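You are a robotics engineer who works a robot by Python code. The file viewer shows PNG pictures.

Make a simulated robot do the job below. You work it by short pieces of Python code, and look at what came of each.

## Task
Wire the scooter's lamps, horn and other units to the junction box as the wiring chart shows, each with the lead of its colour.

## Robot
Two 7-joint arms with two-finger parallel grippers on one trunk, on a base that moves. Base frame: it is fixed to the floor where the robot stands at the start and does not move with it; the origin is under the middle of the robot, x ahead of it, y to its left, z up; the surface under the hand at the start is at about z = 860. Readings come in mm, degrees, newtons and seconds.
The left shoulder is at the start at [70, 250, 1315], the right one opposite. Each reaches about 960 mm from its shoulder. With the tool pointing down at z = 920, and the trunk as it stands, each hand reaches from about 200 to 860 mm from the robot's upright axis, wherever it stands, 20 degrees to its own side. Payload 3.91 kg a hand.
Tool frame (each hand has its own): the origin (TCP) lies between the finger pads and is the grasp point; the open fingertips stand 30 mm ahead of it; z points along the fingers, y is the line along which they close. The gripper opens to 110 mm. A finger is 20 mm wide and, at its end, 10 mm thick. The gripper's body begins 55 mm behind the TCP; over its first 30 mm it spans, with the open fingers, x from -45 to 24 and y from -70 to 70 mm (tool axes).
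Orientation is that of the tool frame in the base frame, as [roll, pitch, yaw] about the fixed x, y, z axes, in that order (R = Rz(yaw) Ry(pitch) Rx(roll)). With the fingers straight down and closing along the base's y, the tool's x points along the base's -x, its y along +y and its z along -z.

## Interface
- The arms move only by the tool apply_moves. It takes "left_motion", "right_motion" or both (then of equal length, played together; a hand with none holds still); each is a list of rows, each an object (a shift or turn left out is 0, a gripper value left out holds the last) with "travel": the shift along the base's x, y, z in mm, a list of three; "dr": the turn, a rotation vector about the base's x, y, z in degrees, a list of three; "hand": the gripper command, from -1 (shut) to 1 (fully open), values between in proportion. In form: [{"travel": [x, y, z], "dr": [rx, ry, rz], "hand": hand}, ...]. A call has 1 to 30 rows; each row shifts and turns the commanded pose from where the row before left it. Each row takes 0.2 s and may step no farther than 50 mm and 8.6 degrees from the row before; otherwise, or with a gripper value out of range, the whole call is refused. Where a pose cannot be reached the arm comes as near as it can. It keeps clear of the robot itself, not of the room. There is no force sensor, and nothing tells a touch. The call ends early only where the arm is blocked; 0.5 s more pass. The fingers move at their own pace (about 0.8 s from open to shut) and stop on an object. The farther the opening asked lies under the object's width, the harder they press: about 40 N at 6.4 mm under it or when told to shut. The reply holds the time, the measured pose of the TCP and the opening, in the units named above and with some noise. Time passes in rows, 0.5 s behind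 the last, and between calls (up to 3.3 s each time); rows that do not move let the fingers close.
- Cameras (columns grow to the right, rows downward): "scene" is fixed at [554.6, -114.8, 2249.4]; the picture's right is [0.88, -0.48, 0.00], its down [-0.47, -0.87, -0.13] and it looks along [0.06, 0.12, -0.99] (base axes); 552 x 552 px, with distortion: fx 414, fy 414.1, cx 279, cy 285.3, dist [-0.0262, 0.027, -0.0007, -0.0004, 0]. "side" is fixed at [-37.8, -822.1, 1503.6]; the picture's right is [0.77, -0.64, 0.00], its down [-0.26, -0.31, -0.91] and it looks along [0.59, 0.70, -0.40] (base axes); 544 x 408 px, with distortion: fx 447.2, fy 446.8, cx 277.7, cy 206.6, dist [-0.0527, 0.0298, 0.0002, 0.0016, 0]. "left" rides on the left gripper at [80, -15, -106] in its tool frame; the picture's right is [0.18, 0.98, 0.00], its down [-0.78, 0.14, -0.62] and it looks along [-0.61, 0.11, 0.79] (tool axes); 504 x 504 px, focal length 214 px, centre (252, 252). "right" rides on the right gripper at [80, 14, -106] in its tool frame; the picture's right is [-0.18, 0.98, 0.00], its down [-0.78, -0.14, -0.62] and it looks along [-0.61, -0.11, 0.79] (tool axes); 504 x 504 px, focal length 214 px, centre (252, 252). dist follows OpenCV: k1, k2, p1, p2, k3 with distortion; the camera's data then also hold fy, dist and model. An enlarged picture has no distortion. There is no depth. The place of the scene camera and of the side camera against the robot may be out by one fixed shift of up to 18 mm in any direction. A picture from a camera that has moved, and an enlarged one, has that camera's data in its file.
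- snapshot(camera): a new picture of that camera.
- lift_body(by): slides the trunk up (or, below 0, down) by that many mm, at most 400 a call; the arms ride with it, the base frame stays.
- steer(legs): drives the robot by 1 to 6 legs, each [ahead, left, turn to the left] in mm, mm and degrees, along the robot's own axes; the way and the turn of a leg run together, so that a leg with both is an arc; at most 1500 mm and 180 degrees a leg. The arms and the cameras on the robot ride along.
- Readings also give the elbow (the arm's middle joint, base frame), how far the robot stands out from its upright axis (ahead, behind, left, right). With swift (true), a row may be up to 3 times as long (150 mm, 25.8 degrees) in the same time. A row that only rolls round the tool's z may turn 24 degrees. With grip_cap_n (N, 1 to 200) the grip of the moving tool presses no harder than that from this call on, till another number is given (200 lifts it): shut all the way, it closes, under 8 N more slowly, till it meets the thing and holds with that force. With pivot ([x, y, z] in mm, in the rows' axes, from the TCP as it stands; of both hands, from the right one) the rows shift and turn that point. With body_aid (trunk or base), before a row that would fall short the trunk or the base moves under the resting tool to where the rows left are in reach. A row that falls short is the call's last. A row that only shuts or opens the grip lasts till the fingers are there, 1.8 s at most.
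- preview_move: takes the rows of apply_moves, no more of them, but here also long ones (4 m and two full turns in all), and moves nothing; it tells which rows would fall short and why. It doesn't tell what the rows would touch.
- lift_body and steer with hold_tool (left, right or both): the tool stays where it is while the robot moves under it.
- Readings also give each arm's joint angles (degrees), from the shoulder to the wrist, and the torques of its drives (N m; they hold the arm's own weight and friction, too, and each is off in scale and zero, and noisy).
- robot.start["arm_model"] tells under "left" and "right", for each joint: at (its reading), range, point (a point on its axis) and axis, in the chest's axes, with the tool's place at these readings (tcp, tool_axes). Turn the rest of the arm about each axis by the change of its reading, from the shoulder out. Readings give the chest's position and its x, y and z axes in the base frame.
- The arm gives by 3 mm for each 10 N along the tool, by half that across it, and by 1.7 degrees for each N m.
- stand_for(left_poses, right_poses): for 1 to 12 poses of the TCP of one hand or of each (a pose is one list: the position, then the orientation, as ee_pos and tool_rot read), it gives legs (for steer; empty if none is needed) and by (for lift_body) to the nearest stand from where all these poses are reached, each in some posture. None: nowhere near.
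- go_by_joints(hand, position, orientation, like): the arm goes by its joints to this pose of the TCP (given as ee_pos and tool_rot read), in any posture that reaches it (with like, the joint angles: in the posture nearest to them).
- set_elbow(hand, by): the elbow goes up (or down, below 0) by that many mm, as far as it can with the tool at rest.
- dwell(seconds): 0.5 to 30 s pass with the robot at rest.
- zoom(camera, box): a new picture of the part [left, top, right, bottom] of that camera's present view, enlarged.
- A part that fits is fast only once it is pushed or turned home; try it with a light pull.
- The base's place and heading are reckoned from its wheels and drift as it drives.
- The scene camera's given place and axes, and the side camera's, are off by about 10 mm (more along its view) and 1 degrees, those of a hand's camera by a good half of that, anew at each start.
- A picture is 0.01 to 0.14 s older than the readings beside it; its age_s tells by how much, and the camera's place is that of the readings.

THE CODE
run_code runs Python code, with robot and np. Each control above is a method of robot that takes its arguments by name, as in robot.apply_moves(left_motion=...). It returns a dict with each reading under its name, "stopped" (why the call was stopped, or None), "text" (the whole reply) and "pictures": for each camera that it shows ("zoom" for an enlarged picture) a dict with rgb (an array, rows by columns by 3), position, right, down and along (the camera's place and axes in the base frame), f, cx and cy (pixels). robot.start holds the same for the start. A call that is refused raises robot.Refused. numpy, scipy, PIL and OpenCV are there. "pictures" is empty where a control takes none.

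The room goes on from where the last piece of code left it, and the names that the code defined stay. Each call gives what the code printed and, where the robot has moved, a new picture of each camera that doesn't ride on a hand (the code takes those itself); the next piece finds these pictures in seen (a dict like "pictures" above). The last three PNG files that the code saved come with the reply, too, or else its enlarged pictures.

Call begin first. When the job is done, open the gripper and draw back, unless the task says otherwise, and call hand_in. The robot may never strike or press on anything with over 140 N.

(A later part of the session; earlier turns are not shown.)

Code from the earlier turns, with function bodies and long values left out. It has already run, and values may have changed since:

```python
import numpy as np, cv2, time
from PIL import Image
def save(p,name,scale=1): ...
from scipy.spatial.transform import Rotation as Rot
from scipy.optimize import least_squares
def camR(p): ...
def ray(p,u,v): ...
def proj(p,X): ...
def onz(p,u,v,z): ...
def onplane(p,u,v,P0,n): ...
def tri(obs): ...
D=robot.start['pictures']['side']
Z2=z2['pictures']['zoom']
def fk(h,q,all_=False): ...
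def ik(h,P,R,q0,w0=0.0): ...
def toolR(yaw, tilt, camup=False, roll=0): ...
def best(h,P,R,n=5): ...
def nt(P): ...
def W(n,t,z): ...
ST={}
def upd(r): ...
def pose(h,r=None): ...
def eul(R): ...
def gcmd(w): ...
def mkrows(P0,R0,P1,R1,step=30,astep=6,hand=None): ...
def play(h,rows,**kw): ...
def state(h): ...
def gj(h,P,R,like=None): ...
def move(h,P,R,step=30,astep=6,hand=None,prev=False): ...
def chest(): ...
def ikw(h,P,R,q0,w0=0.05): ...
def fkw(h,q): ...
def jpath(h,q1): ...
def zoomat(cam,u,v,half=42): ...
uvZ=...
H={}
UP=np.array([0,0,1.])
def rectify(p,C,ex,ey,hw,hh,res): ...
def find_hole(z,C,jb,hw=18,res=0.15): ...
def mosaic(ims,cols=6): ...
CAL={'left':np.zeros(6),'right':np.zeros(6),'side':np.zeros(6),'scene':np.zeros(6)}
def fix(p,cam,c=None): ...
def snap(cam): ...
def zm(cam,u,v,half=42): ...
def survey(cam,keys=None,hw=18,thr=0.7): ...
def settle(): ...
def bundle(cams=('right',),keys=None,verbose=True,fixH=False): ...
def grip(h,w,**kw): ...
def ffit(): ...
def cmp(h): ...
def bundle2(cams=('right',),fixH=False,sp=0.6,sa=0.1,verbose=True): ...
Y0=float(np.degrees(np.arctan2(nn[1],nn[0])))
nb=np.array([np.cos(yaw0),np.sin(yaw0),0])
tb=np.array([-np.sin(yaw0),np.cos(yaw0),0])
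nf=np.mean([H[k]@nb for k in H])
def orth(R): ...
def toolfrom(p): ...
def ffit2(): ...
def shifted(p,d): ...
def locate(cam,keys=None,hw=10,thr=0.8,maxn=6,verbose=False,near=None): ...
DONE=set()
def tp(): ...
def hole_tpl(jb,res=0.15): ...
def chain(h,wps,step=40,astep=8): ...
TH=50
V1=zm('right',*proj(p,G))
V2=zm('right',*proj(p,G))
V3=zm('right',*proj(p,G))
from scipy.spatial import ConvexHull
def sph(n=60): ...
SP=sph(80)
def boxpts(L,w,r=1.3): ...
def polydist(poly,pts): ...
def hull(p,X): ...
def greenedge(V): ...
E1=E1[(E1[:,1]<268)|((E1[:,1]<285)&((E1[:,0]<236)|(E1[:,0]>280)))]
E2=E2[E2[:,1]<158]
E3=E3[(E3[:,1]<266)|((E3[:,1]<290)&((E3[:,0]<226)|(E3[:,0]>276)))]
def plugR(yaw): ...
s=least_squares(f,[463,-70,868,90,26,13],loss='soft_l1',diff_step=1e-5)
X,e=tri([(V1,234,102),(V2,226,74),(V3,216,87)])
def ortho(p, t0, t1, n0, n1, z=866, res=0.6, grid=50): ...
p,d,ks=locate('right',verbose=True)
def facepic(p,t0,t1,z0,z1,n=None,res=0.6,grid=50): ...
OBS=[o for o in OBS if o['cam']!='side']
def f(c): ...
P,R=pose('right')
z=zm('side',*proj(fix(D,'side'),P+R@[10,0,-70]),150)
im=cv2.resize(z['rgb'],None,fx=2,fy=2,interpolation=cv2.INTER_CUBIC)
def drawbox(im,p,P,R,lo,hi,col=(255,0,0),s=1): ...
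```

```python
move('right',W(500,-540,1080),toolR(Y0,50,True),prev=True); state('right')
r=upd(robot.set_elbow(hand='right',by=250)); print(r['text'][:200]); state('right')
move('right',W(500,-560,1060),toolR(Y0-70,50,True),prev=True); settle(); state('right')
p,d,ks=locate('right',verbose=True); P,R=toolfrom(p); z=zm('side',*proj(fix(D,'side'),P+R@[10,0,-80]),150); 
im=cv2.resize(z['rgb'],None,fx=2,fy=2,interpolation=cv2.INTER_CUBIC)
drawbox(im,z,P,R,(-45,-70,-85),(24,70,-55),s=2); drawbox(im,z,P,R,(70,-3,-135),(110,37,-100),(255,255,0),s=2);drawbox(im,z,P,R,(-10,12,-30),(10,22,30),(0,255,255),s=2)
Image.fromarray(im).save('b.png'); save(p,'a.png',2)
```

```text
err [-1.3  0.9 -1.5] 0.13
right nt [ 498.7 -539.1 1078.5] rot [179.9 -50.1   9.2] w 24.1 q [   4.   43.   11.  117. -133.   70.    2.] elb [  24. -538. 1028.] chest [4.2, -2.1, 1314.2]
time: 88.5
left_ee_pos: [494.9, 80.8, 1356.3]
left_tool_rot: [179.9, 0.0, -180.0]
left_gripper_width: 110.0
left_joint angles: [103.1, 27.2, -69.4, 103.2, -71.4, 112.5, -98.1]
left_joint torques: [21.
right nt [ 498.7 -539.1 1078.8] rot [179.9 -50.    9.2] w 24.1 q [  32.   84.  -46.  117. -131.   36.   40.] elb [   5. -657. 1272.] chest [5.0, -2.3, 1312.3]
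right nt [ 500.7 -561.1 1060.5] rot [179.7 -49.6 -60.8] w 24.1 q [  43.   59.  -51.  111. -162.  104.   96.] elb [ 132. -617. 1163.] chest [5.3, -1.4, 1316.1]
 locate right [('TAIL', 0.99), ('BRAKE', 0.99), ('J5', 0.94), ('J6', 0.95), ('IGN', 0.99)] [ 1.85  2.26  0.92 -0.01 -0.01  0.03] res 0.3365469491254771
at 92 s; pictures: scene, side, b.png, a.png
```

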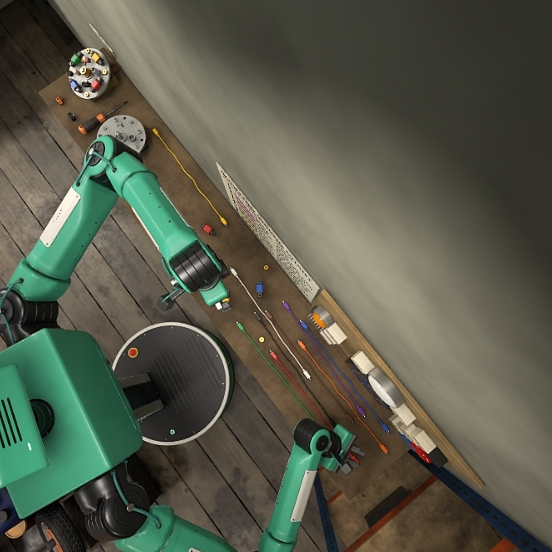

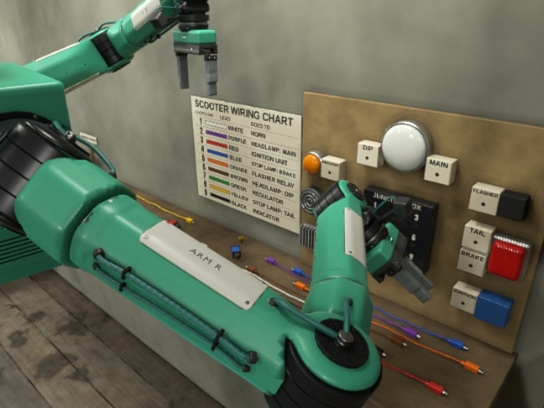

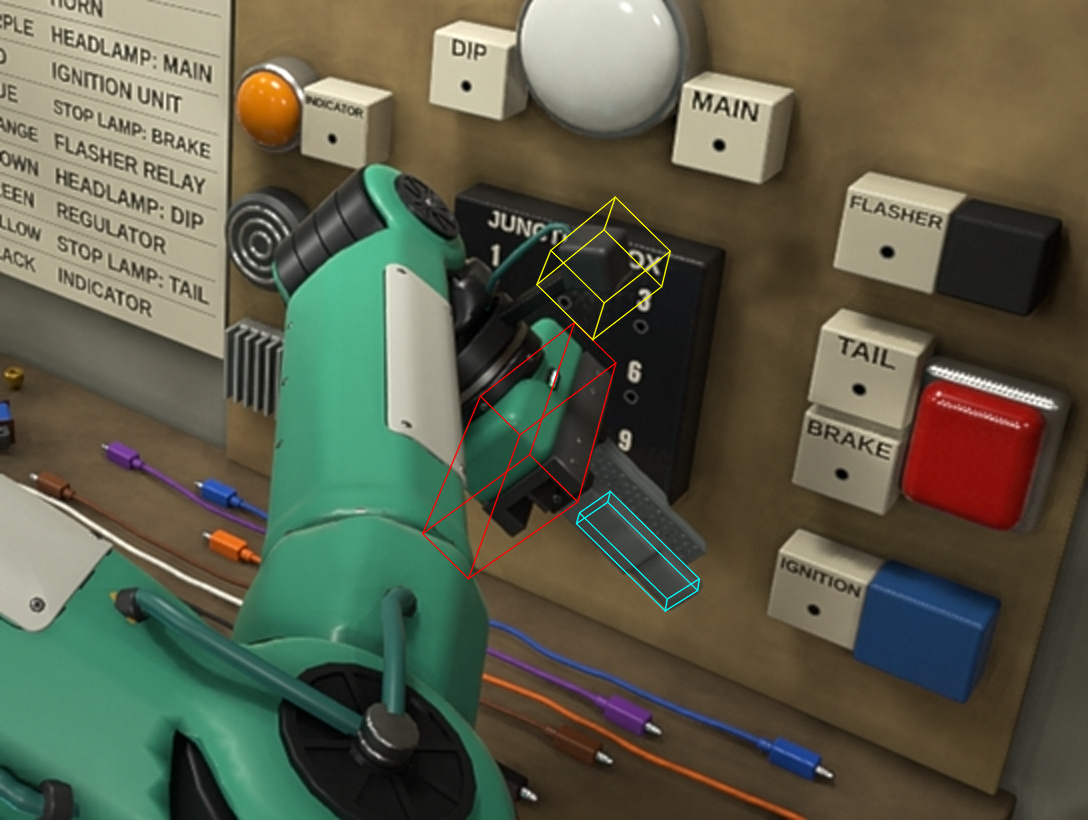

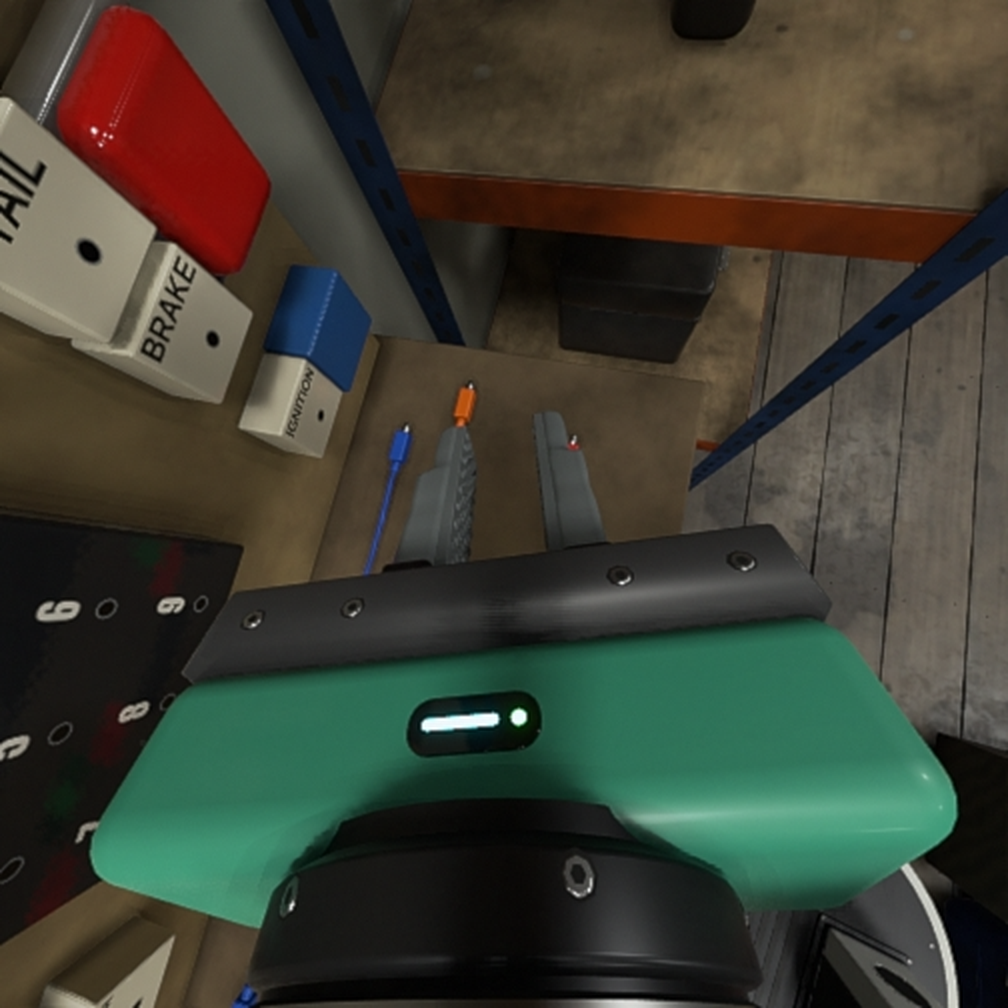

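```python
P,R=toolfrom(p)
for uv in [(232,590),(185,672),(772,523),(830,607),(95,850),(955,810)]:
    print(uv,[ (R.T@(onplane(p,uv[0]/2,uv[1]/2,P+R@[x,0,0],R[:,0])-P)).round(0) for x in (18,24)])
def gridpts(lo,hi,s=8):
    g=[np.linspace(a,b,max(2,int((b-a)/s)+1)) for a,b in zip(lo,hi)]; X=np.stack(np.meshgrid(*g),-1).reshape(-1,3)
    return X[((X==lo)|(X==hi)).any(1)]
def cyl(z0,z1,r):
    a=np.linspace(0,2*np.pi,24,endpoint=False); return np.array([[r*np.cos(t),r*np.sin(t),z] for t in a for z in np.linspace(z0,z1,5)])
def gpts(h,w):
    s=1 if h=='right' else -1; hw=max(60,w/2+15)
    parts={'fing':np.vstack([gridpts((-10,a,10),(10,a+10,30),4) for a in(w/2,-w/2-10)]+[gridpts((-11,a,-55),(11,a+15,10),6) for a in(w/2,-w/2-15)]),
           'body':np.vstack([gridpts((-30,-hw,-75),(24,hw,-55)),gridpts((-30,-60,-108),(26,60,-75)),gridpts((-48,-45,-100),(-30,45,-55))]),
           'wrist':np.vstack([cyl(-150,-108,45),np.array([0,0,-190])+62*SP]),
           'cam':gridpts((72,s*15-18,-138),(108,s*15+18,-102))}
    return parts
BOX={'table':((399,-735,700),(700,1030,860)),'board':((683,-715,860),(720,-165,1340)),'wall':((697,-2000,0),(900,2000,2500)),
     'JB':((654,-515,981),(683,-357,1143)),'REG':((650,-292,930),(683,-180,990)),'HORN':((650,-292,1030),(683,-180,1095)),'IND':((640,-292,1135),(683,-185,1190)),
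     'DIP':((654,-384,1193),(683,-334,1243)),'MAIN':((654,-539,1193),(683,-488,1243)),'lamp':((630,-488,1193),(683,-384,1300)),
     'FLA':((654,-680,1157),(683,-581,1208)),'TB':((654,-632,1027),(683,-581,1129)),'stop':((638,-700,1035),(683,-632,1120)),'IGN':((654,-632,937),(683,-581,987)),'ignu':((648,-690,930),(683,-632,990)),
     'rack':((240,-1600,0),(720,-795,2200)),'spacer':((487,-152,860),(507,-132,880)),'trB':((572,-35,860),(625,32,892)),'trY':((455,10,860),(512,70,892)),'sp2':((648,25,860),(668,50,890)),'sp3':((428,92,860),(452,118,890))}
def clear(h,P,R,w=24,show=True,skip=()):
    B=dict(BOX)
    for k in DONE:
        c=nt(H[k]); B['plug'+k]=((nf-36,c[1]-7,c[2]-7),(nf,c[1]+7,c[2]+7))
    M=np.array([nb,tb,UP]); out={}
    for nm,X in gpts(h,w).items():
        Y=(P+X@R.T)@M.T; bd=(1e9,None)
        for k,(lo,hi) in B.items():
            if (nm,k) in skip or (nm=='fing' and k=='table'): continue
            d=np.maximum(np.array(lo)-Y,Y-np.array(hi)); dd=np.where((d<0).all(1),d.max(1),np.linalg.norm(np.maximum(d,0),axis=1)).min()
            if dd<bd[0]: bd=(round(float(dd),1),k)
        out[nm]=bd
    if show: print('  clear',out)
    return out
ZT=860.
def grasp_pose(n,t,yaw,tilt=None,low=2.0,apex=-3.0,ztab=None):
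    "plug centre n,t ; yaw of pin from board normal; returns TCP pose"
    tilt=TH if tilt is None else tilt
    R=toolR(Y0+yaw,tilt,True); ax=plugR(yaw)[:,0]
    corner=W(n,t,(ZT if ztab is None else ztab)+low)+ax*apex
    return corner-R@np.array([-10,0,30.]),R
for nm,a in dict(gR=(467,-489,-90),bR=(636,-620,-90),bR20=(630,-620,-70),bR30=(634,-620,-60),bR40=(636,-620,-50),pR=(607,-530,-75),oR=(589,-667,-90),brR=(564,-520,-90),wR=(543,-326,-92)).items():
    P,R=grasp_pose(*a); print(nm); clear('right',P,R,26)
    rows=chain('right',[(P+[0,0,80],R),(P,R)]); print('   ',robot.preview_move(right_motion=rows[:30])['text'][:230])
```

```text
(232, 590) [array([ 18., -61., -50.]), array([ 24., -54., -56.])]
(185, 672) [array([ 18., -60., -70.]), array([ 24., -53., -74.])]
(772, 523) [array([ 18.,  58., -50.]), array([ 24.,  54., -56.])]
(830, 607) [array([ 18.,  57., -71.]), array([ 24.,  54., -75.])]
(95, 850) [array([ 18., -56., -98.]), array([  24.,  -49., -100.])]
(955, 810) [array([ 18.,  55., -99.]), array([  24.,   51., -100.])]
gR
  clear {'fing': (166.2, 'JB'), 'body': (27.5, 'table'), 'wrist': (63.9, 'table'), 'cam': (149.7, 'table')}
    every row is in reach
bR
  clear {'fing': (13.6, 'IGN'), 'body': (-13.0, 'board'), 'wrist': (-14.5, 'board'), 'cam': (15.0, 'TB')}
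    every row is in reach
bR20
  clear {'fing': (21.7, 'IGN'), 'body': (4.9, 'JB'), 'wrist': (19.6, 'JB'), 'cam': (30.8, 'TB')}
    every row is in reach
bR30
  clear {'fing': (24.2, 'board'), 'body': (11.2, 'JB'), 'wrist': (32.1, 'JB'), 'cam': (31.5, 'TB')}
    every row is in reach
bR40
  clear {'fing': (23.0, 'board'), 'body': (25.0, 'JB'), 'wrist': (46.7, 'JB'), 'cam': (33.9, 'TB')}
    every row is in reach
pR
  clear {'fing': (50.2, 'board'), 'body': (11.5, 'JB'), 'wrist': (30.0, 'JB'), 'cam': (51.4, 'JB')}
    every row is in reach
oR
  clear {'fing': (32.9, 'ignu'), 'body': (5.0, 'IGN'), 'wrist': (3.5, 'JB'), 'cam': (46.0, 'stop')}
    every row is in reach
brR
  clear {'fing': (78.6, 'JB'), 'body': (27.5, 'table'), 'wrist': (28.5, 'JB'), 'cam': (87.0, 'JB')}
    every row is in reach
wR
  clear {'fing': (77.0, 'REG'), 'body': (27.5, 'table'), 'wrist': (43.4, 'REG'), 'cam': (101.2, 'HORN')}
    every row is in reach
at 92 s; pictures: scene, side
```

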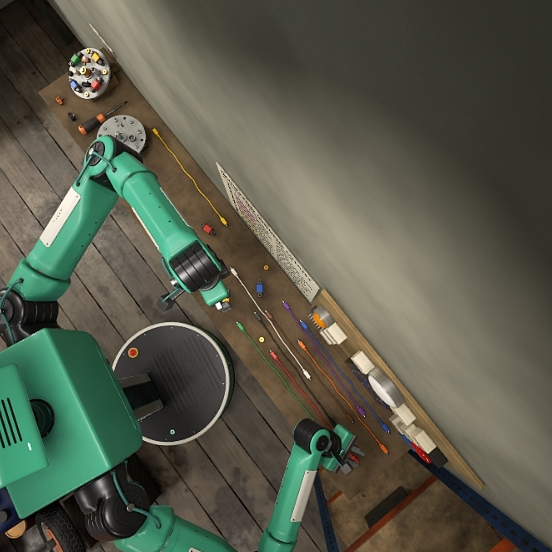

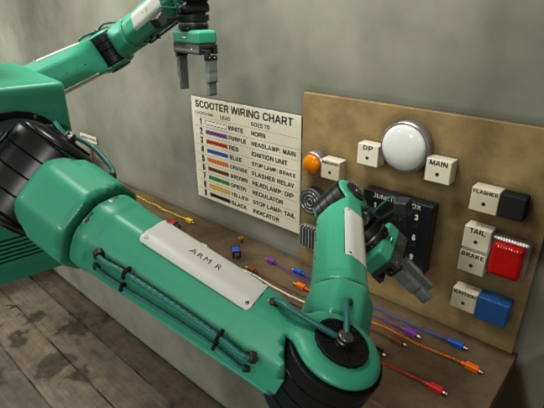

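```python
def pathclear(h,wps,w=24,start=None,skip=()):
    P0,R0=start or pose(h); worst={}
    for P,R in wps:
        rv=Rot.from_matrix(R@R0.T).as_rotvec(); n=max(2,int(max(np.linalg.norm(P-P0)/15,np.degrees(np.linalg.norm(rv))/6)))
        for s in np.linspace(0,1,n+1)[1:]:
            o=clear(h,P0+(P-P0)*s,Rot.from_rotvec(rv*s).as_matrix()@R0,w,False,skip)
            for k,v in o.items():
                if k not in worst or v[0]<worst[k][0]: worst[k]=v
        P0,R0=P,R
    return worst
def go(h,wps,step=35,astep=7,minc=8,force=False,hand=None,skip=()):
    w=pathclear(h,wps,ST[h+'_gripper_width'],skip=skip); m=min(v[0] for v in w.values())
    if m<minc and not force: print('NOT CLEAR',w); return False
    rows=chain(h,wps,step,astep)
    if hand is not None: rows[0]['hand']=hand
    for i in range(0,len(rows),30):
        t=robot.preview_move(**{h+'_motion':rows[i:i+30]})['text']
        if 'every row' not in t: print('PREVIEW',t); return False
        r=play(h,rows[i:i+30])
        if r['stopped']: return False
    P2,R2=pose(h); P,R=wps[-1]; e=np.linalg.norm(P2-P)
    if e>4: print('err',nt(P2-P).round(1))
    return True
survey('right',hw=10,thr=0.85)
for P,R in [(W(520,-470,1000),toolR(Y0-50,62,True)),(W(520,-620,980),toolR(Y0-85,50,True)),(W(520,-440,1100),toolR(Y0,70,True)),(W(520,-380,1020),toolR(Y0+55,60,True)),(W(500,-330,980),toolR(Y0+85,55,True))]:
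    if go('right',[(P,R)]): state('right'); survey('right',hw=10,thr=0.85)
c,Hh=bundle2(); print(nt(Hh['J5']-H['J5']),np.linalg.norm(Hh['J1']-Hh['J3']),np.linalg.norm(Hh['IND']-Hh['REG']))
```

```text
view 11 right 6 holes; mean off [ 0.   -2.07 -3.05] sd [0.   0.9  0.54]
right nt [ 518.6 -471.  1000.9] rot [-180.   -62.5  -40.8] w 24.1 q [  89.   50. -128.  115. -165.   90.  130.] elb [ 244. -595. 1306.] chest [4.6, -1.4, 1323.9]
view 12 right 8 holes; mean off [ 0.   -2.9  -2.14] sd [0.   0.57 0.36]
err [2.8 2.1 2.5]
right nt [ 522.8 -617.9  982.5] rot [-179.9  -49.5  -75.7] w 24.1 q [  90.   55. -121.   93. -136.   86.  129.] elb [ 223. -611. 1301.] chest [5.9, -2.9, 1310.6]
view 13 right 1 holes; mean off [ 0.   -1.92 -4.05] sd [0. 0. 0.]
PREVIEW right hand would fall short: row 7, 8, 9, 10, 11, 12, 13 (row 7: joint 3, 5 at its end (1 is at the shoulder); short by 11.0 mm and 5.0 degrees; another posture of the arm reaches the last pose; with body_aid the robot looks for a place from which the rows are in reach)
PREVIEW right hand would fall short: row 7, 8, 9, 10, 11, 12, 13, 14, 15 (row 7: joint 3, 5 at its end (1 is at the shoulder); short by 6.0 mm and 4.0 degrees; another posture of the arm reaches the last pose; with body_aid the robot looks for a place from which the rows are in reach)
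PREVIEW right hand would fall short: row 8, 9 (row 8: joint 5 at its end (1 is at the shoulder); short by 6.0 mm and 4.0 degrees; another posture of the arm reaches the last pose; with body_aid the robot looks for a place from which the rows are in reach)
cal [[  0.01   3.45 -10.04  -0.44   0.05   0.03]] sd [0.34 0.43 0.5  0.05 0.07 0.08] rms 0.029565997818176985 max 0.1185829629367637
[[-0.15 -0.09  0.54 -0.04  0.05  0.03]
 [ 0.4  -0.38  0.02  0.01 -0.05 -0.06]
 [-1.27  0.02  0.29  0.   -0.   -0.05]
 [ 0.09  0.72 -0.4  -0.04 -0.01  0.  ]
 [-0.76 -0.66  0.74  0.07 -0.05  0.03]
 [ 1.13  0.55 -0.23 -0.02  0.01 -0.02]
 [ 0.04 -0.23 -0.02 -0.03 -0.04  0.01]
 [-0.09  0.11 -0.6  -0.02  0.02  0.01]
 [-0.79 -0.49 -0.21 -0.01  0.08 -0.05]
 [ 0.82  0.05 -0.57  0.03  0.01 -0.04]
 [ 0.38  0.14 -0.04 -0.01  0.03  0.01]
 [-0.03  0.59  0.48  0.01 -0.08  0.04]
 [ 0.07 -0.27  0.06 -0.02 -0.01 -0.02]]
[-2.25  0.07  0.03] 96.05853983393948 199.852468248607
at 95 s; pictures: scene, side, 568_zoom.png, 569_zoom.png, 573_zoom.png
```

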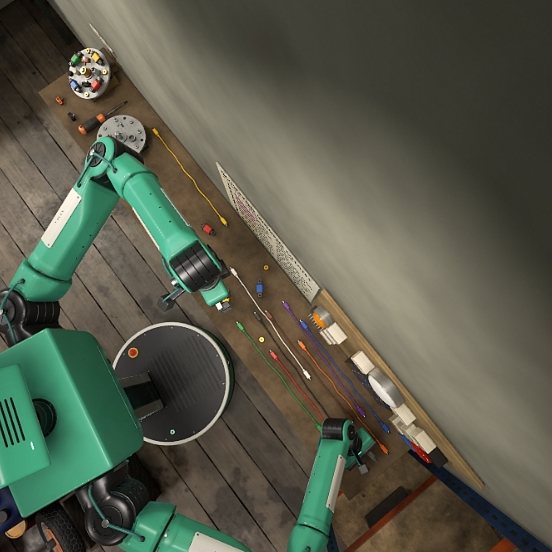

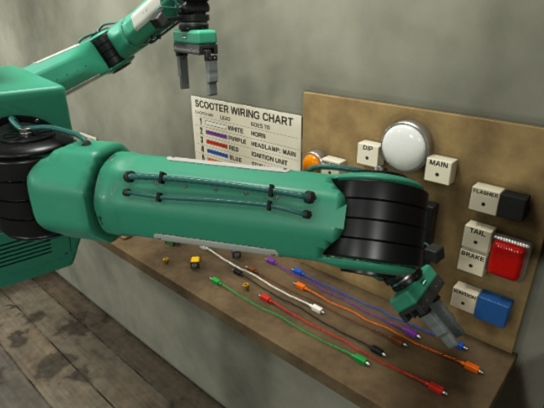

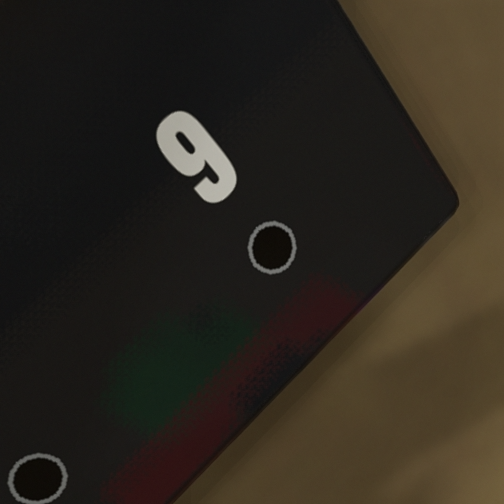

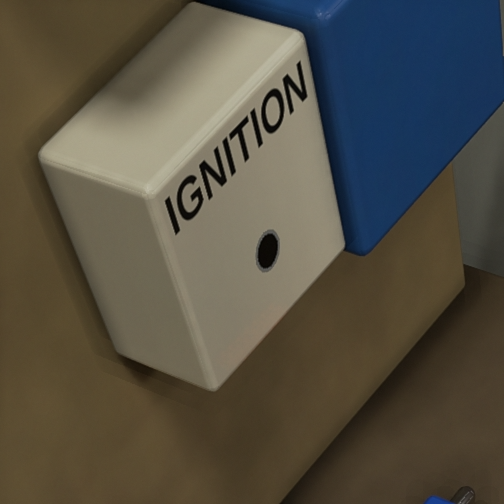

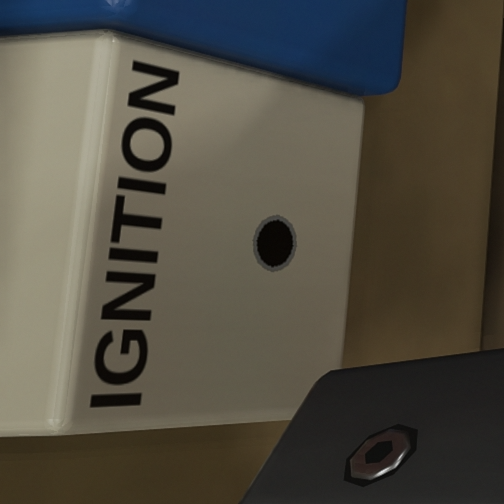

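```python
CAL.update(c); dH=np.mean([Hh[k]-H[k] for k in H],0); print(nt(dH),np.std([Hh[k]-H[k] for k in H],0))
for k in H: H[k]=H[k]+dH
nf=float(np.mean([H[k]@nb for k in H])); print(nf)
c,_=bundle2(fixH=True,verbose=False); CAL.update(c); print(CAL['right']); ffit2()
for k in BOX:
    if k not in('table','rack'): BOX[k]=((BOX[k][0][0]-2.3,)+tuple(BOX[k][0][1:]),BOX[k][1])
VV=[fix(V['raw'],'right') for V in (V1,V2,V3)]
def f(x):
    X=W(*x[:3])+boxpts(x[4],x[5])@plugR(x[3]).T
    return np.concatenate([polydist(hull(V,X),E) for V,E in zip(VV,(E1,E2,E3))])
s=least_squares(f,[463,-70,868,90,26,13],loss='soft_l1',diff_step=1e-5); print(s.x,np.abs(s.fun).mean())
def f(c):
    q=fix(Z2,'side',c); return np.r_[np.ravel([proj(q,H[k])-uvZ[k] for k in H]),c/[10,10,10,1,1,1]]
CAL['side']=least_squares(f,np.zeros(6)).x
def prev(h,wps):
    P0,R0=pose(h); rows=[]
    for P,R in wps:
        rows+=mkrows(P0,R0,P,R,400,60); P0,R0=P,R
    return robot.preview_move(**{h+'_motion':rows})['text']
for nm,wps in dict(a=[(W(520,-640,1000),toolR(Y0,50,True)),(W(580,-440,1020),toolR(Y0,50,True))],
                   b=[(W(520,-640,1050),toolR(Y0-60,20,True)),(W(520,-640,1050),toolR(Y0,25,True)),(W(580,-440,1020),toolR(Y0,50,True))],
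                   c=[(W(520,-620,1150),toolR(Y0-70,45,True)),(W(520,-620,1300),toolR(Y0-60,45,True)),(W(520,-560,1300),toolR(Y0,50,True)),(W(580,-440,1020),toolR(Y0,50,True))]).items():
    print(nm,prev('right',wps)[:200])
```

```text
[-2.28  0.06  0.03] [0.06 0.05 0.04]
651.4261018240917
[ 0.01  3.46 -9.94 -0.43  0.05  0.01]
[ 9.64 30.17 -9.64 29.83 -0.    0.71] [ 0.1  0.7 -0.1 -1.   0.3 -0.   0.1  0.4 -0.   0.7 -1.  -0.2  0.5  1.1 -0.1 -0.4  0.6 -0.7 -0.6 -0.5]
[462.38 -63.35 867.24  90.32  25.21  11.39] 0.5404810200104154
a every row is in reach
b every row is in reach
c every row is in reach
at 95 s; pictures: scene, side
```

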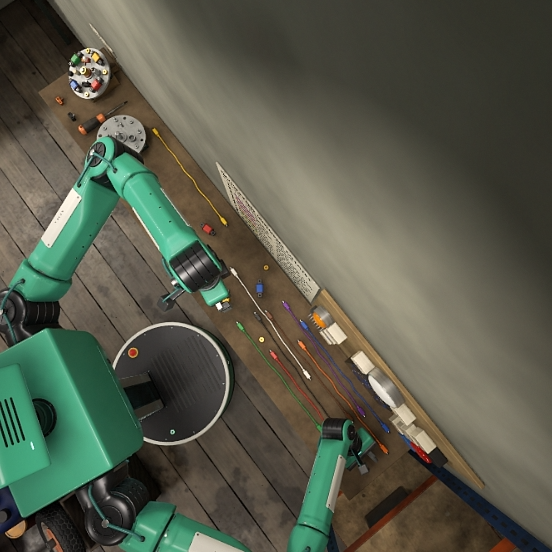

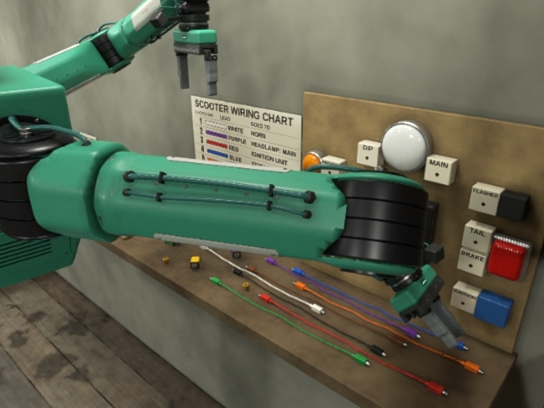

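```python
from scipy.optimize import minimize
from scipy.ndimage import map_coordinates
ZT=861.3
DIM=dict(L=26.,w=12.,pl=10.,pr=2.5,cl=8.,cr=3.3)
AN=np.linspace(0,2*np.pi,20,endpoint=False)
def ring(x,r): return np.stack([np.full_like(AN,x),r*np.cos(AN),r*np.sin(AN)],1)
SP2=sph(40)
def plugparts(d=None):
    d=d or DIM; L=d['L']; r=1.2
    c=np.array([[a*(L/2-r),b*(d['w']/2-r),e*(d['w']/2-r)] for a in(-1,1) for b in(-1,1) for e in(-1,1)])
    body=(c[:,None]+r*SP2[None]).reshape(-1,3)
    pin=np.vstack([ring(L/2,d['pr'])]+[ring(L/2+d['pl']-d['pr']+d['pr']*np.sin(a),d['pr']*np.cos(a)) for a in(0,.4,.8,1.2,1.5)])
    col=np.vstack([ring(-L/2,d['cr']),ring(-L/2-d['cl'],d['cr'])])
    return body,pin,col
PARTS=plugparts()
def hull(p,X):
    uv=proj(p,X).astype(np.float32); h=cv2.convexHull(uv,clockwise=False)[:,0].astype(float); return h
def samp(poly,n):
    e=np.roll(poly,-1,0)-poly; l=np.linalg.norm(e,axis=1); cs=np.r_[0,np.cumsum(l)]
    s=(np.arange(n)+.5)/n*cs[-1]; i=np.minimum(np.searchsorted(cs,s,side='right')-1,len(l)-1); t=e[i]/(l[i][:,None]+1e-9)
    return poly[i]+t*(s-cs[i])[:,None],np.stack([t[:,1],-t[:,0]],1)
def prep(p,sig):
    im=np.sqrt(p['rgb'].astype(np.float32)/255); return cv2.GaussianBlur(im,(0,0),sig)
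def bil(im,uv):
    uv=(uv-0.5).astype(np.float32); return cv2.remap(im,uv[None,:,0],uv[None,:,1],cv2.INTER_LINEAR,borderMode=cv2.BORDER_REPLICATE)[0]
def escore(p,im,P,R,occ=(),d=1.5,parts=None,wpin=1.0):
    hs=[hull(p,P+X@R.T) for X in (parts or PARTS)]; tot=0
    for i,(n,wt) in enumerate(((90,1.),(44,wpin),(24,.5))):
        pts,nr=samp(hs[i],n); w=np.ones(n)
        for o in [hs[j] for j in range(3) if j!=i]+list(occ): w*=np.clip(polydist(o,pts)/1.5,0,1)
        df=bil(im,pts+nr*d)-bil(im,pts-nr*d); ch_=df-df.mean(1,keepdims=True)
        g=np.sqrt((df**2).sum(1)+3*(ch_**2).sum(1)); tot+=wt*(w*g/(g+0.25)).sum()
    return tot
def drawplug(im,p,P,R,s=1,col=(255,0,255)):
    for X in PARTS: cv2.polylines(im,[np.round(hull(p,P+X@R.T)*s*16-8).astype(np.int32)],True,col,1,cv2.LINE_AA,4)
def up(p,s=2): return cv2.resize(np.array(p['rgb'],dtype=np.uint8),None,fx=s,fy=s,interpolation=cv2.INTER_CUBIC)
VV=[fix(V['raw'],'right')|{'rgb':V['rgb']} for V in (V1,V3)]; ims=[prep(V,0.8) for V in VV]
def cost(x):
    d=dict(L=x[4],w=x[5],pl=x[6],pr=x[7],cl=x[8],cr=x[9]); pa=plugparts(d)
    return -sum(escore(V,im,W(*x[:3])+W(*dd),plugR(x[3]),parts=pa,d=1.) for V,im,dd in zip(VV,ims,((0,0,0),(0,x[10],0))))
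s=minimize(cost,[462.4,-63.35,867.2,90.3,25.5,11.6,9.5,2.4,8,3.2,0],method='Powell',options=dict(xtol=0.02,ftol=1e-4,direc=np.eye(11)*0.2),bounds=None); x=s.x; print(x)
DIM=dict(L=x[4],w=x[5],pl=x[6],pr=x[7],cl=x[8],cr=x[9]); PARTS=plugparts()
o=[]
for V in VV:
    im=up(V,3); drawplug(im,V,W(*x[:3]),plugR(x[3]),3); o.append(im[200:1050,480:980])
Image.fromarray(np.hstack(o)).save('a.png')
```

```text
[462.34 -63.5  867.35  90.18  25.13  11.54   9.32   2.66   7.63   3.35   0.19]
at 95 s; pictures: a.png
```

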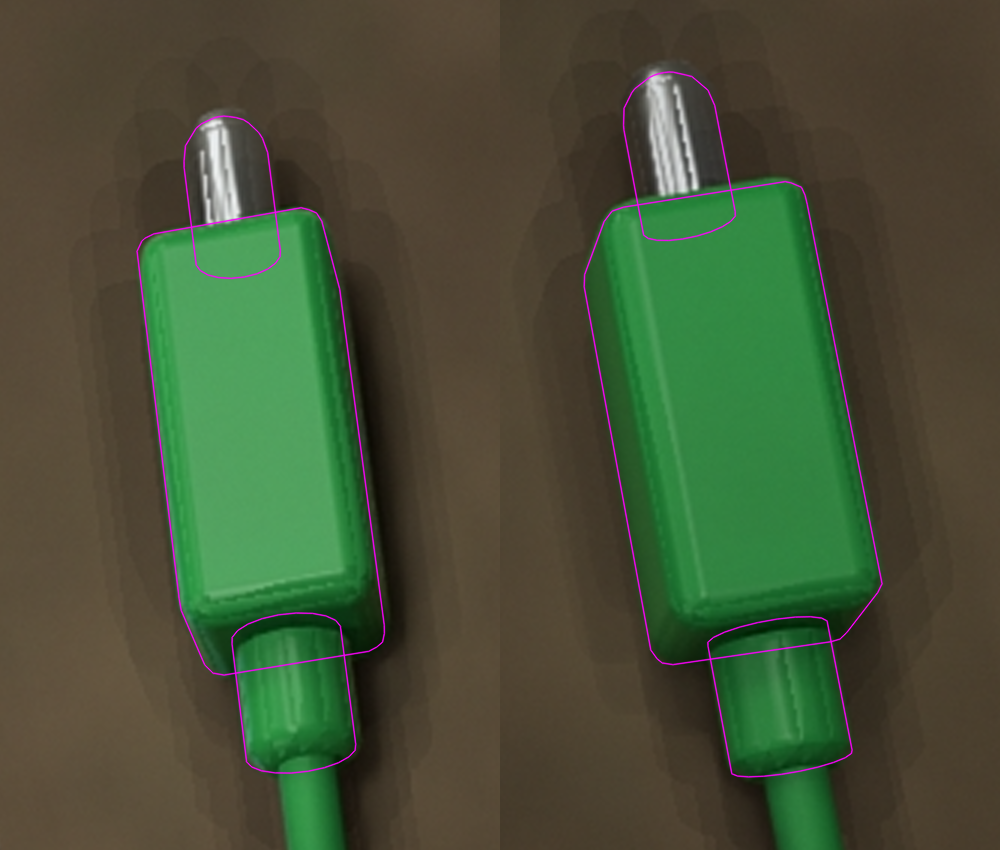

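```python
DIM=dict(L=25.4,w=11.6,pl=9.8,pr=2.6,cl=7.6,cr=3.3); PARTS=plugparts(); ZT=861.5
def fingerocc(p,h,P,R,w):
    o=[]
    for s in(1,-1):
        for lo,hi in(((-10,w/2,5),(10,w/2+10,30.3)),((-11,w/2,-55),(11,w/2+15,10))):
            c=np.array([[a,s*b,d] for a in(lo[0],hi[0]) for b in(lo[1],hi[1]) for d in(lo[2],hi[2])],float); o.append(hull(p,P+c@R.T))
    return o
def fit_table(z,n,t,yaw,occ=(),span=6,yspan=9):
    zc=ZT+DIM['w']/2; im=prep(z,2.5); best_=(-1,)
    for dn in np.arange(-span,span+.1,1.5):
        for dt in np.arange(-span,span+.1,1.5):
            for dy in (-yspan,0,yspan) if yspan else (0,):
                sc=escore(z,im,W(n+dn,t+dt,zc),plugR(yaw+dy),occ,4)
                if sc>best_[0]: best_=(sc,n+dn,t+dt,yaw+dy)
    x=np.array(best_[1:])
    for sig,d in((2.5,4),(1.,1.5)):
        im=prep(z,sig)
        s=minimize(lambda x:-escore(z,im,W(x[0],x[1],zc),plugR(x[2]),occ,d),x,method='Nelder-Mead',options=dict(initial_simplex=x+np.vstack([np.zeros(3),np.diag([.6,.6,3])]),xatol=.03,fatol=.02)); x=s.x
    return x,-s.fun
def withcam(z,d): return shifted(z,d)
def look_plug(h,n,t,yaw,name='a.png',span=6,yspan=9,loc=True):
    p,d,ks=locate(h,maxn=3) if loc else (snap(h),np.zeros(6),[])
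    P,R=toolfrom(p); zc=ZT+DIM['w']/2
    z=shifted(zm(h,*proj(p,W(n,t,zc)),48),d); occ=fingerocc(z,h,P,R,ST[h+'_gripper_width'])
    x,sc=fit_table(z,n,t,yaw,occ,span,yspan)
    im=up(z,1.5); drawplug(im,z,W(x[0],x[1],zc),plugR(x[2]),1.5)
    Image.fromarray(np.hstack([im,up(p,1.5)])).save(name); print('plug',x,'score',round(sc,1),'tool',nt(P),'loc',ks,d[:3])
    return x,(P,R)
def relto(h,cur,P,R):
    "arm-reading pose that brings the visually measured pose cur to P,R"
    P0,R0=pose(h); return P0+(P-cur[0]),R@cur[1].T@R0
Pg,Rg=grasp_pose(630,-620,-60)
pre=Pg+W(-22,8,45)
print(go('right',[(W(560,-600,950),Rg),(pre,Rg)],hand=gcmd(42))); state('right')
x,cur=look_plug('right',634,-620,-90)
```

```text
True
right nt [ 596.6 -595.1  934.5] rot [179.9 -50.2 -50.8] w 42.1 q [  85.   50. -122.   86. -148.   67.  119.] elb [ 252. -590. 1277.] chest [4.8, -2.1, 1313.2]
plug [ 632.77 -617.07  -89.49] score 48.4 tool [ 597.92 -596.36  934.  ] loc ['IGN'] [0.44 0.65 0.22]
at 97 s; pictures: scene, side, a.png
```

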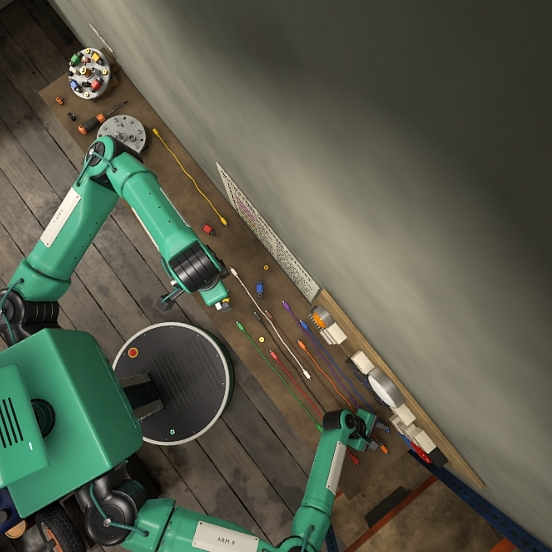

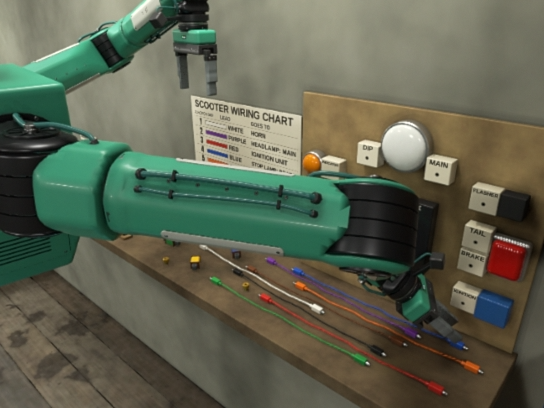

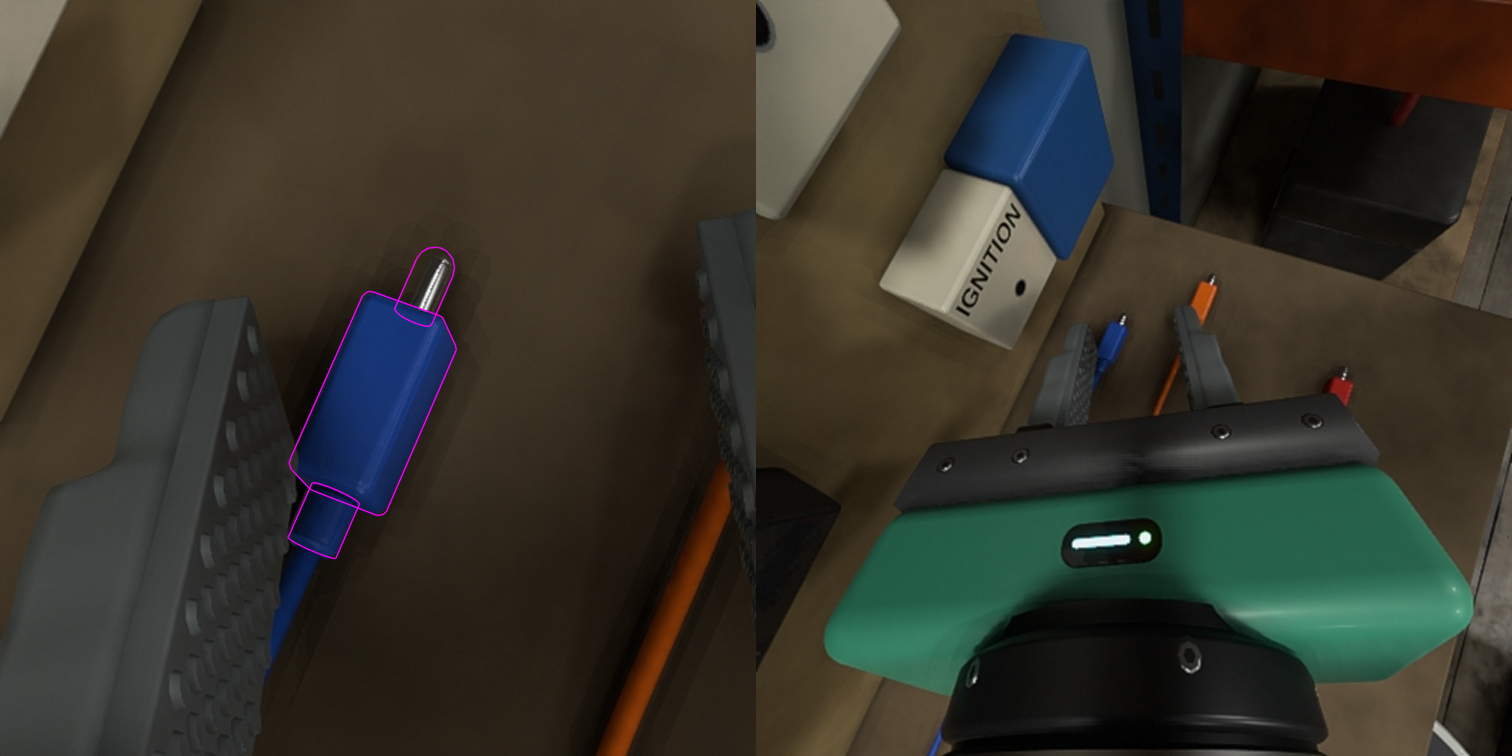

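```python
Pg,Rg=grasp_pose(x[0]-3,x[1],-60,low=2.5)
Pa,Ra=relto('right',cur,Pg+W(0,0,16),Rg)
print(pathclear('right',[(Pa,Ra),(Pa-W(0,0,16),Ra)],42))
go('right',[(Pa,Ra)],step=15,minc=5)
p,d,ks=locate('right',maxn=3); cur=toolfrom(p); print(nt(cur[0]-Pg),d)
Pa,Ra=relto('right',cur,Pg,Rg); go('right',[(Pa,Ra)],step=8,minc=5)
x2,cur=look_plug('right',*x,span=3,yspan=0); print(nt(cur[0]-Pg)); state('right'); print(ST['right_joint torques'])
```

```text
{'fing': (12.0, 'IGN'), 'body': (10.9, 'JB'), 'wrist': (33.1, 'JB'), 'cam': (35.0, 'TB')}
[ 1.14  0.34 15.12] [ 1.26  0.64  0.69  0.01 -0.02  0.01]
plug [ 632.2  -616.98  -89.79] score 51.8 tool [ 618.25 -600.99  893.34] loc ['IGN'] [ 0.65 -0.79  0.78]
[-1.74 -0.86  2.4 ]
right nt [ 618.9 -599.4  890.8] rot [179.9 -50.2 -50.8] w 42.1 q [  81.   45. -123.   77. -148.   62.  120.] elb [ 273. -569. 1255.] chest [5.9, -1.1, 1308.7]
[22.63, 2.67, 7.74, -1.1, -0.71, 0.5, 0.18]
at 98 s; pictures: scene, side, a.png
```

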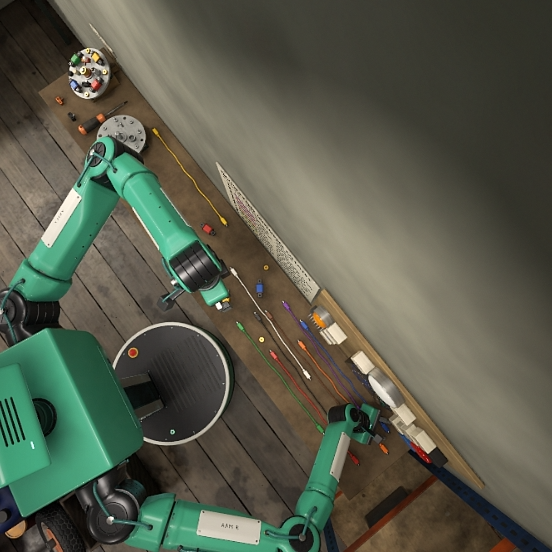

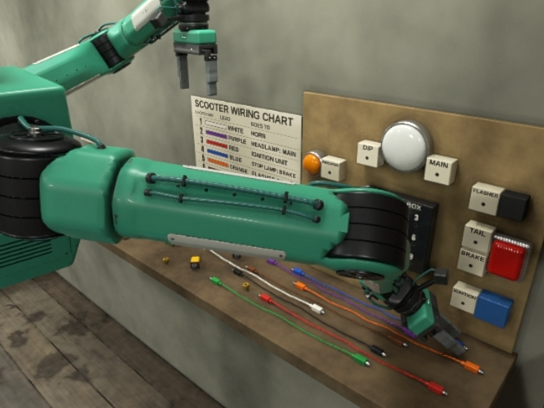

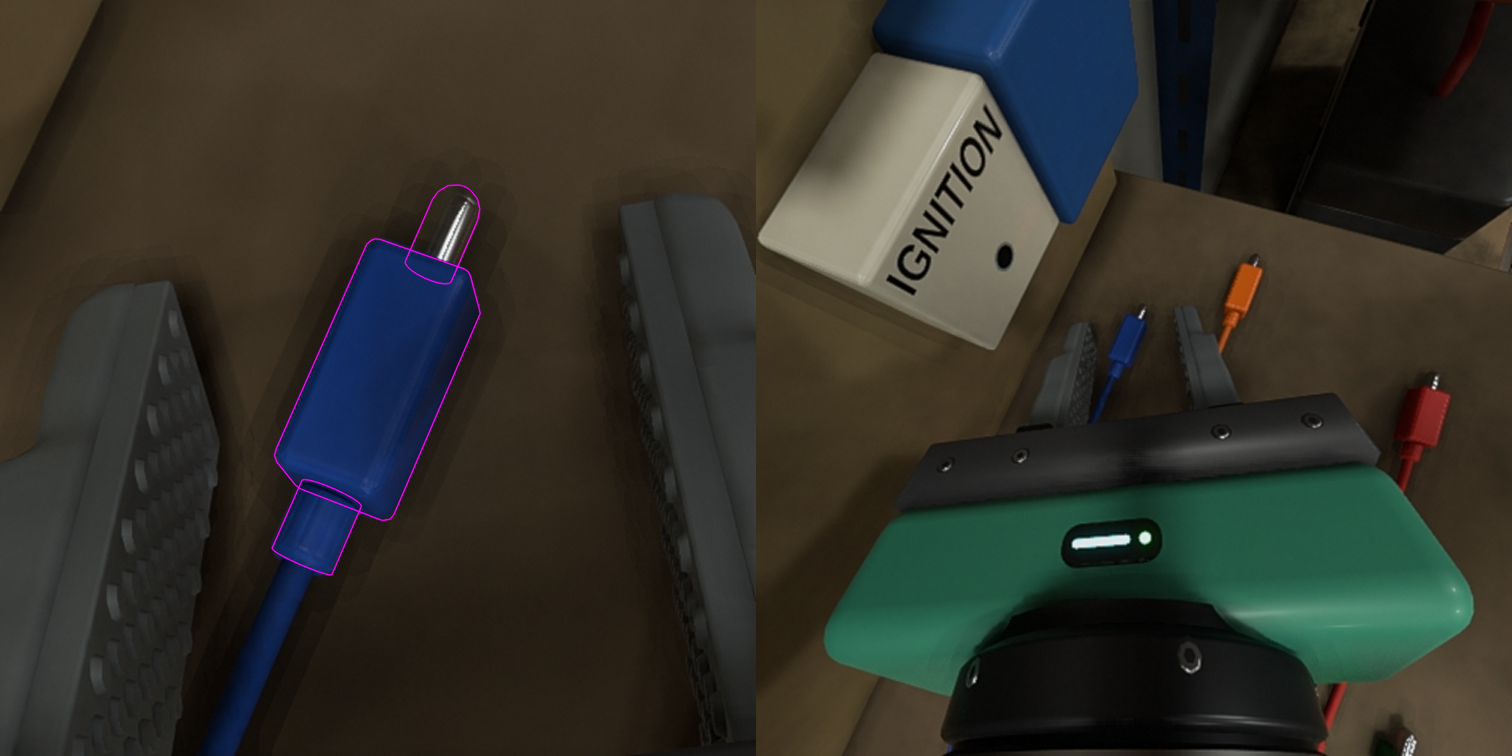

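```python
def nudge(h,dn,dt,dz,rows=1):
    return play(h,[{'travel':[float(v)/rows for v in W(dn,dt,dz)]}]*rows)
nudge('right',1,0.5,-2)
play('right',[{'hand':gcmd(w)} for w in (32,26,22,18,14,10)]); print(ST['right_gripper_width'])
grip('right',0); print(ST['right_gripper_width'],ST['right_joint torques'])
x2,cur=look_plug('right',629,-617,-60,span=3,yspan=5); print(nt(cur[0]-Pg)); state('right')
```

```text
11.2
10.7 [23.12, 1.95, 7.31, -1.73, -0.77, 0.48, 0.19]
plug [ 630.2  -620.42  -61.3 ] score 16.9 tool [ 618.78 -600.44  891.71] loc ['IGN'] [0.53 0.   0.47]
[-1.21 -0.31  0.76]
right nt [ 619.7 -600.1  888.8] rot [-179.9  -50.   -50.9] w 10.7 q [  81.   44. -123.   77. -148.   62.  120.] elb [ 273. -570. 1252.] chest [5.9, -1.0, 1308.7]
at 102 s; pictures: scene, side, a.png
```

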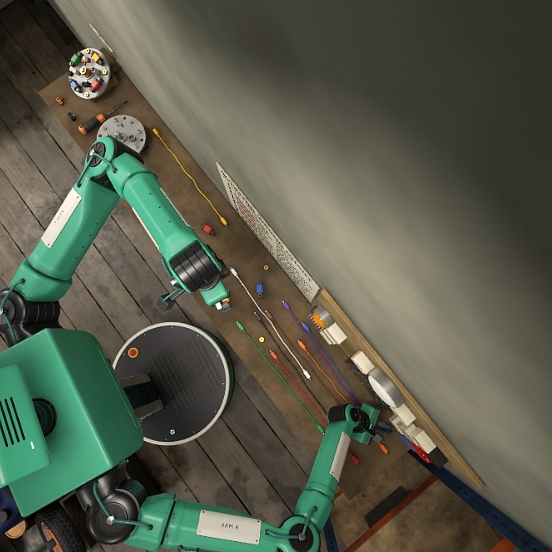

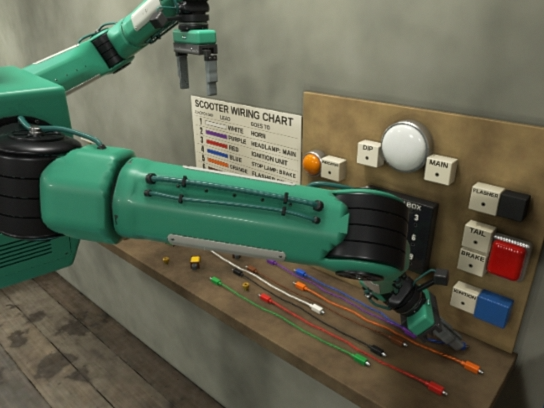

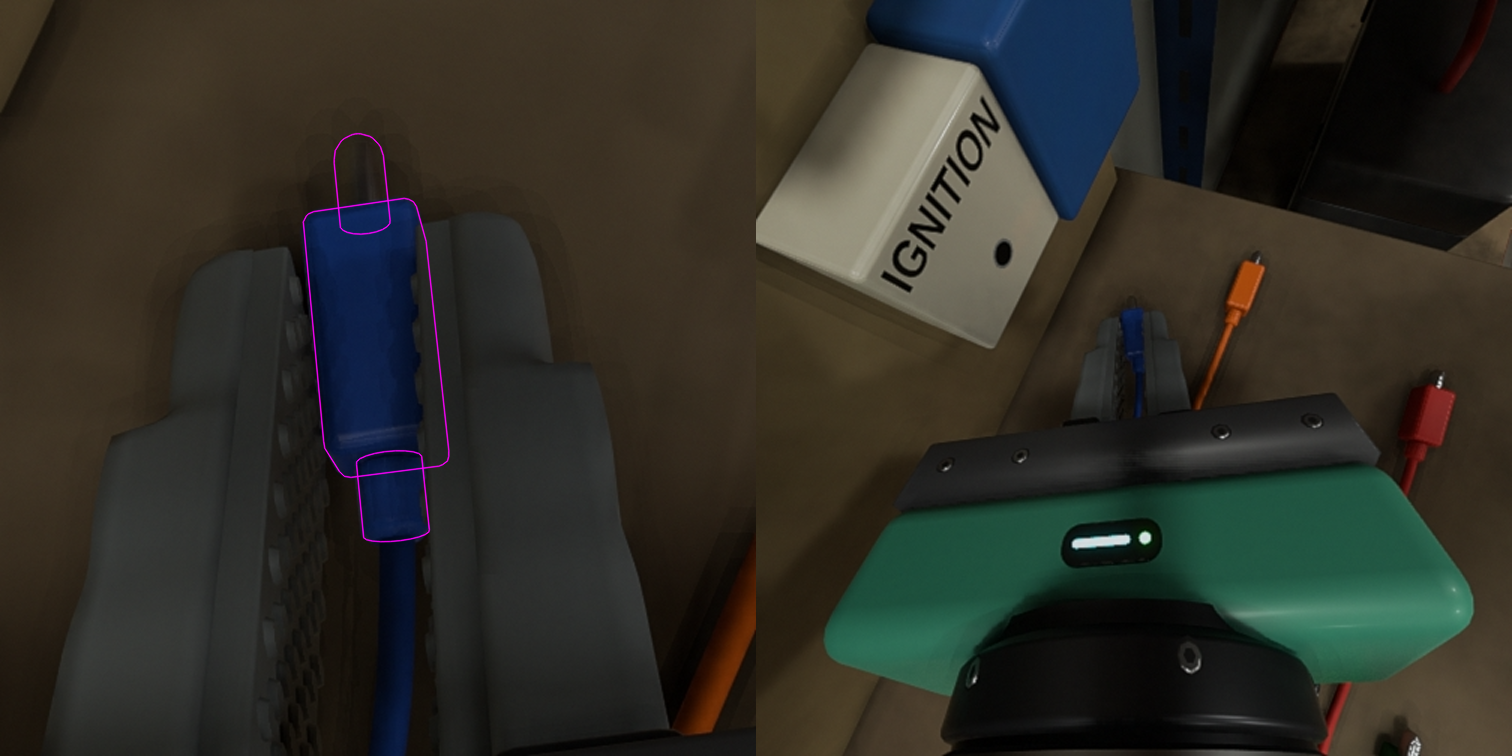

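```python
P,R=pose('right')
print(go('right',[(P+W(-8,0,15),R),(P+W(-30,0,60),R),(W(580,-610,1080),toolR(Y0-20,50,True))],step=25,minc=5)); state('right')
def sidezoom(C,half=120,name=None,s=1.5):
    z=zm('side',*proj(fix(D,'side'),C),half)
    if name: Image.fromarray(up(z,s)).save(name)
    return z
sidezoom(W(580,-480,980),150,'a.png',2)
p=snap('right'); save(p,'b.png',1.5)
```

```text
True
right nt [ 581.5 -609.3 1083.6] rot [180.  -49.8 -10.8] w 10.7 q [ 101.   72. -119.  101. -140.   39.   70.] elb [ 105. -653. 1330.] chest [4.0, -1.7, 1312.1]
at 105 s; pictures: scene, side, a.png, b.png
```

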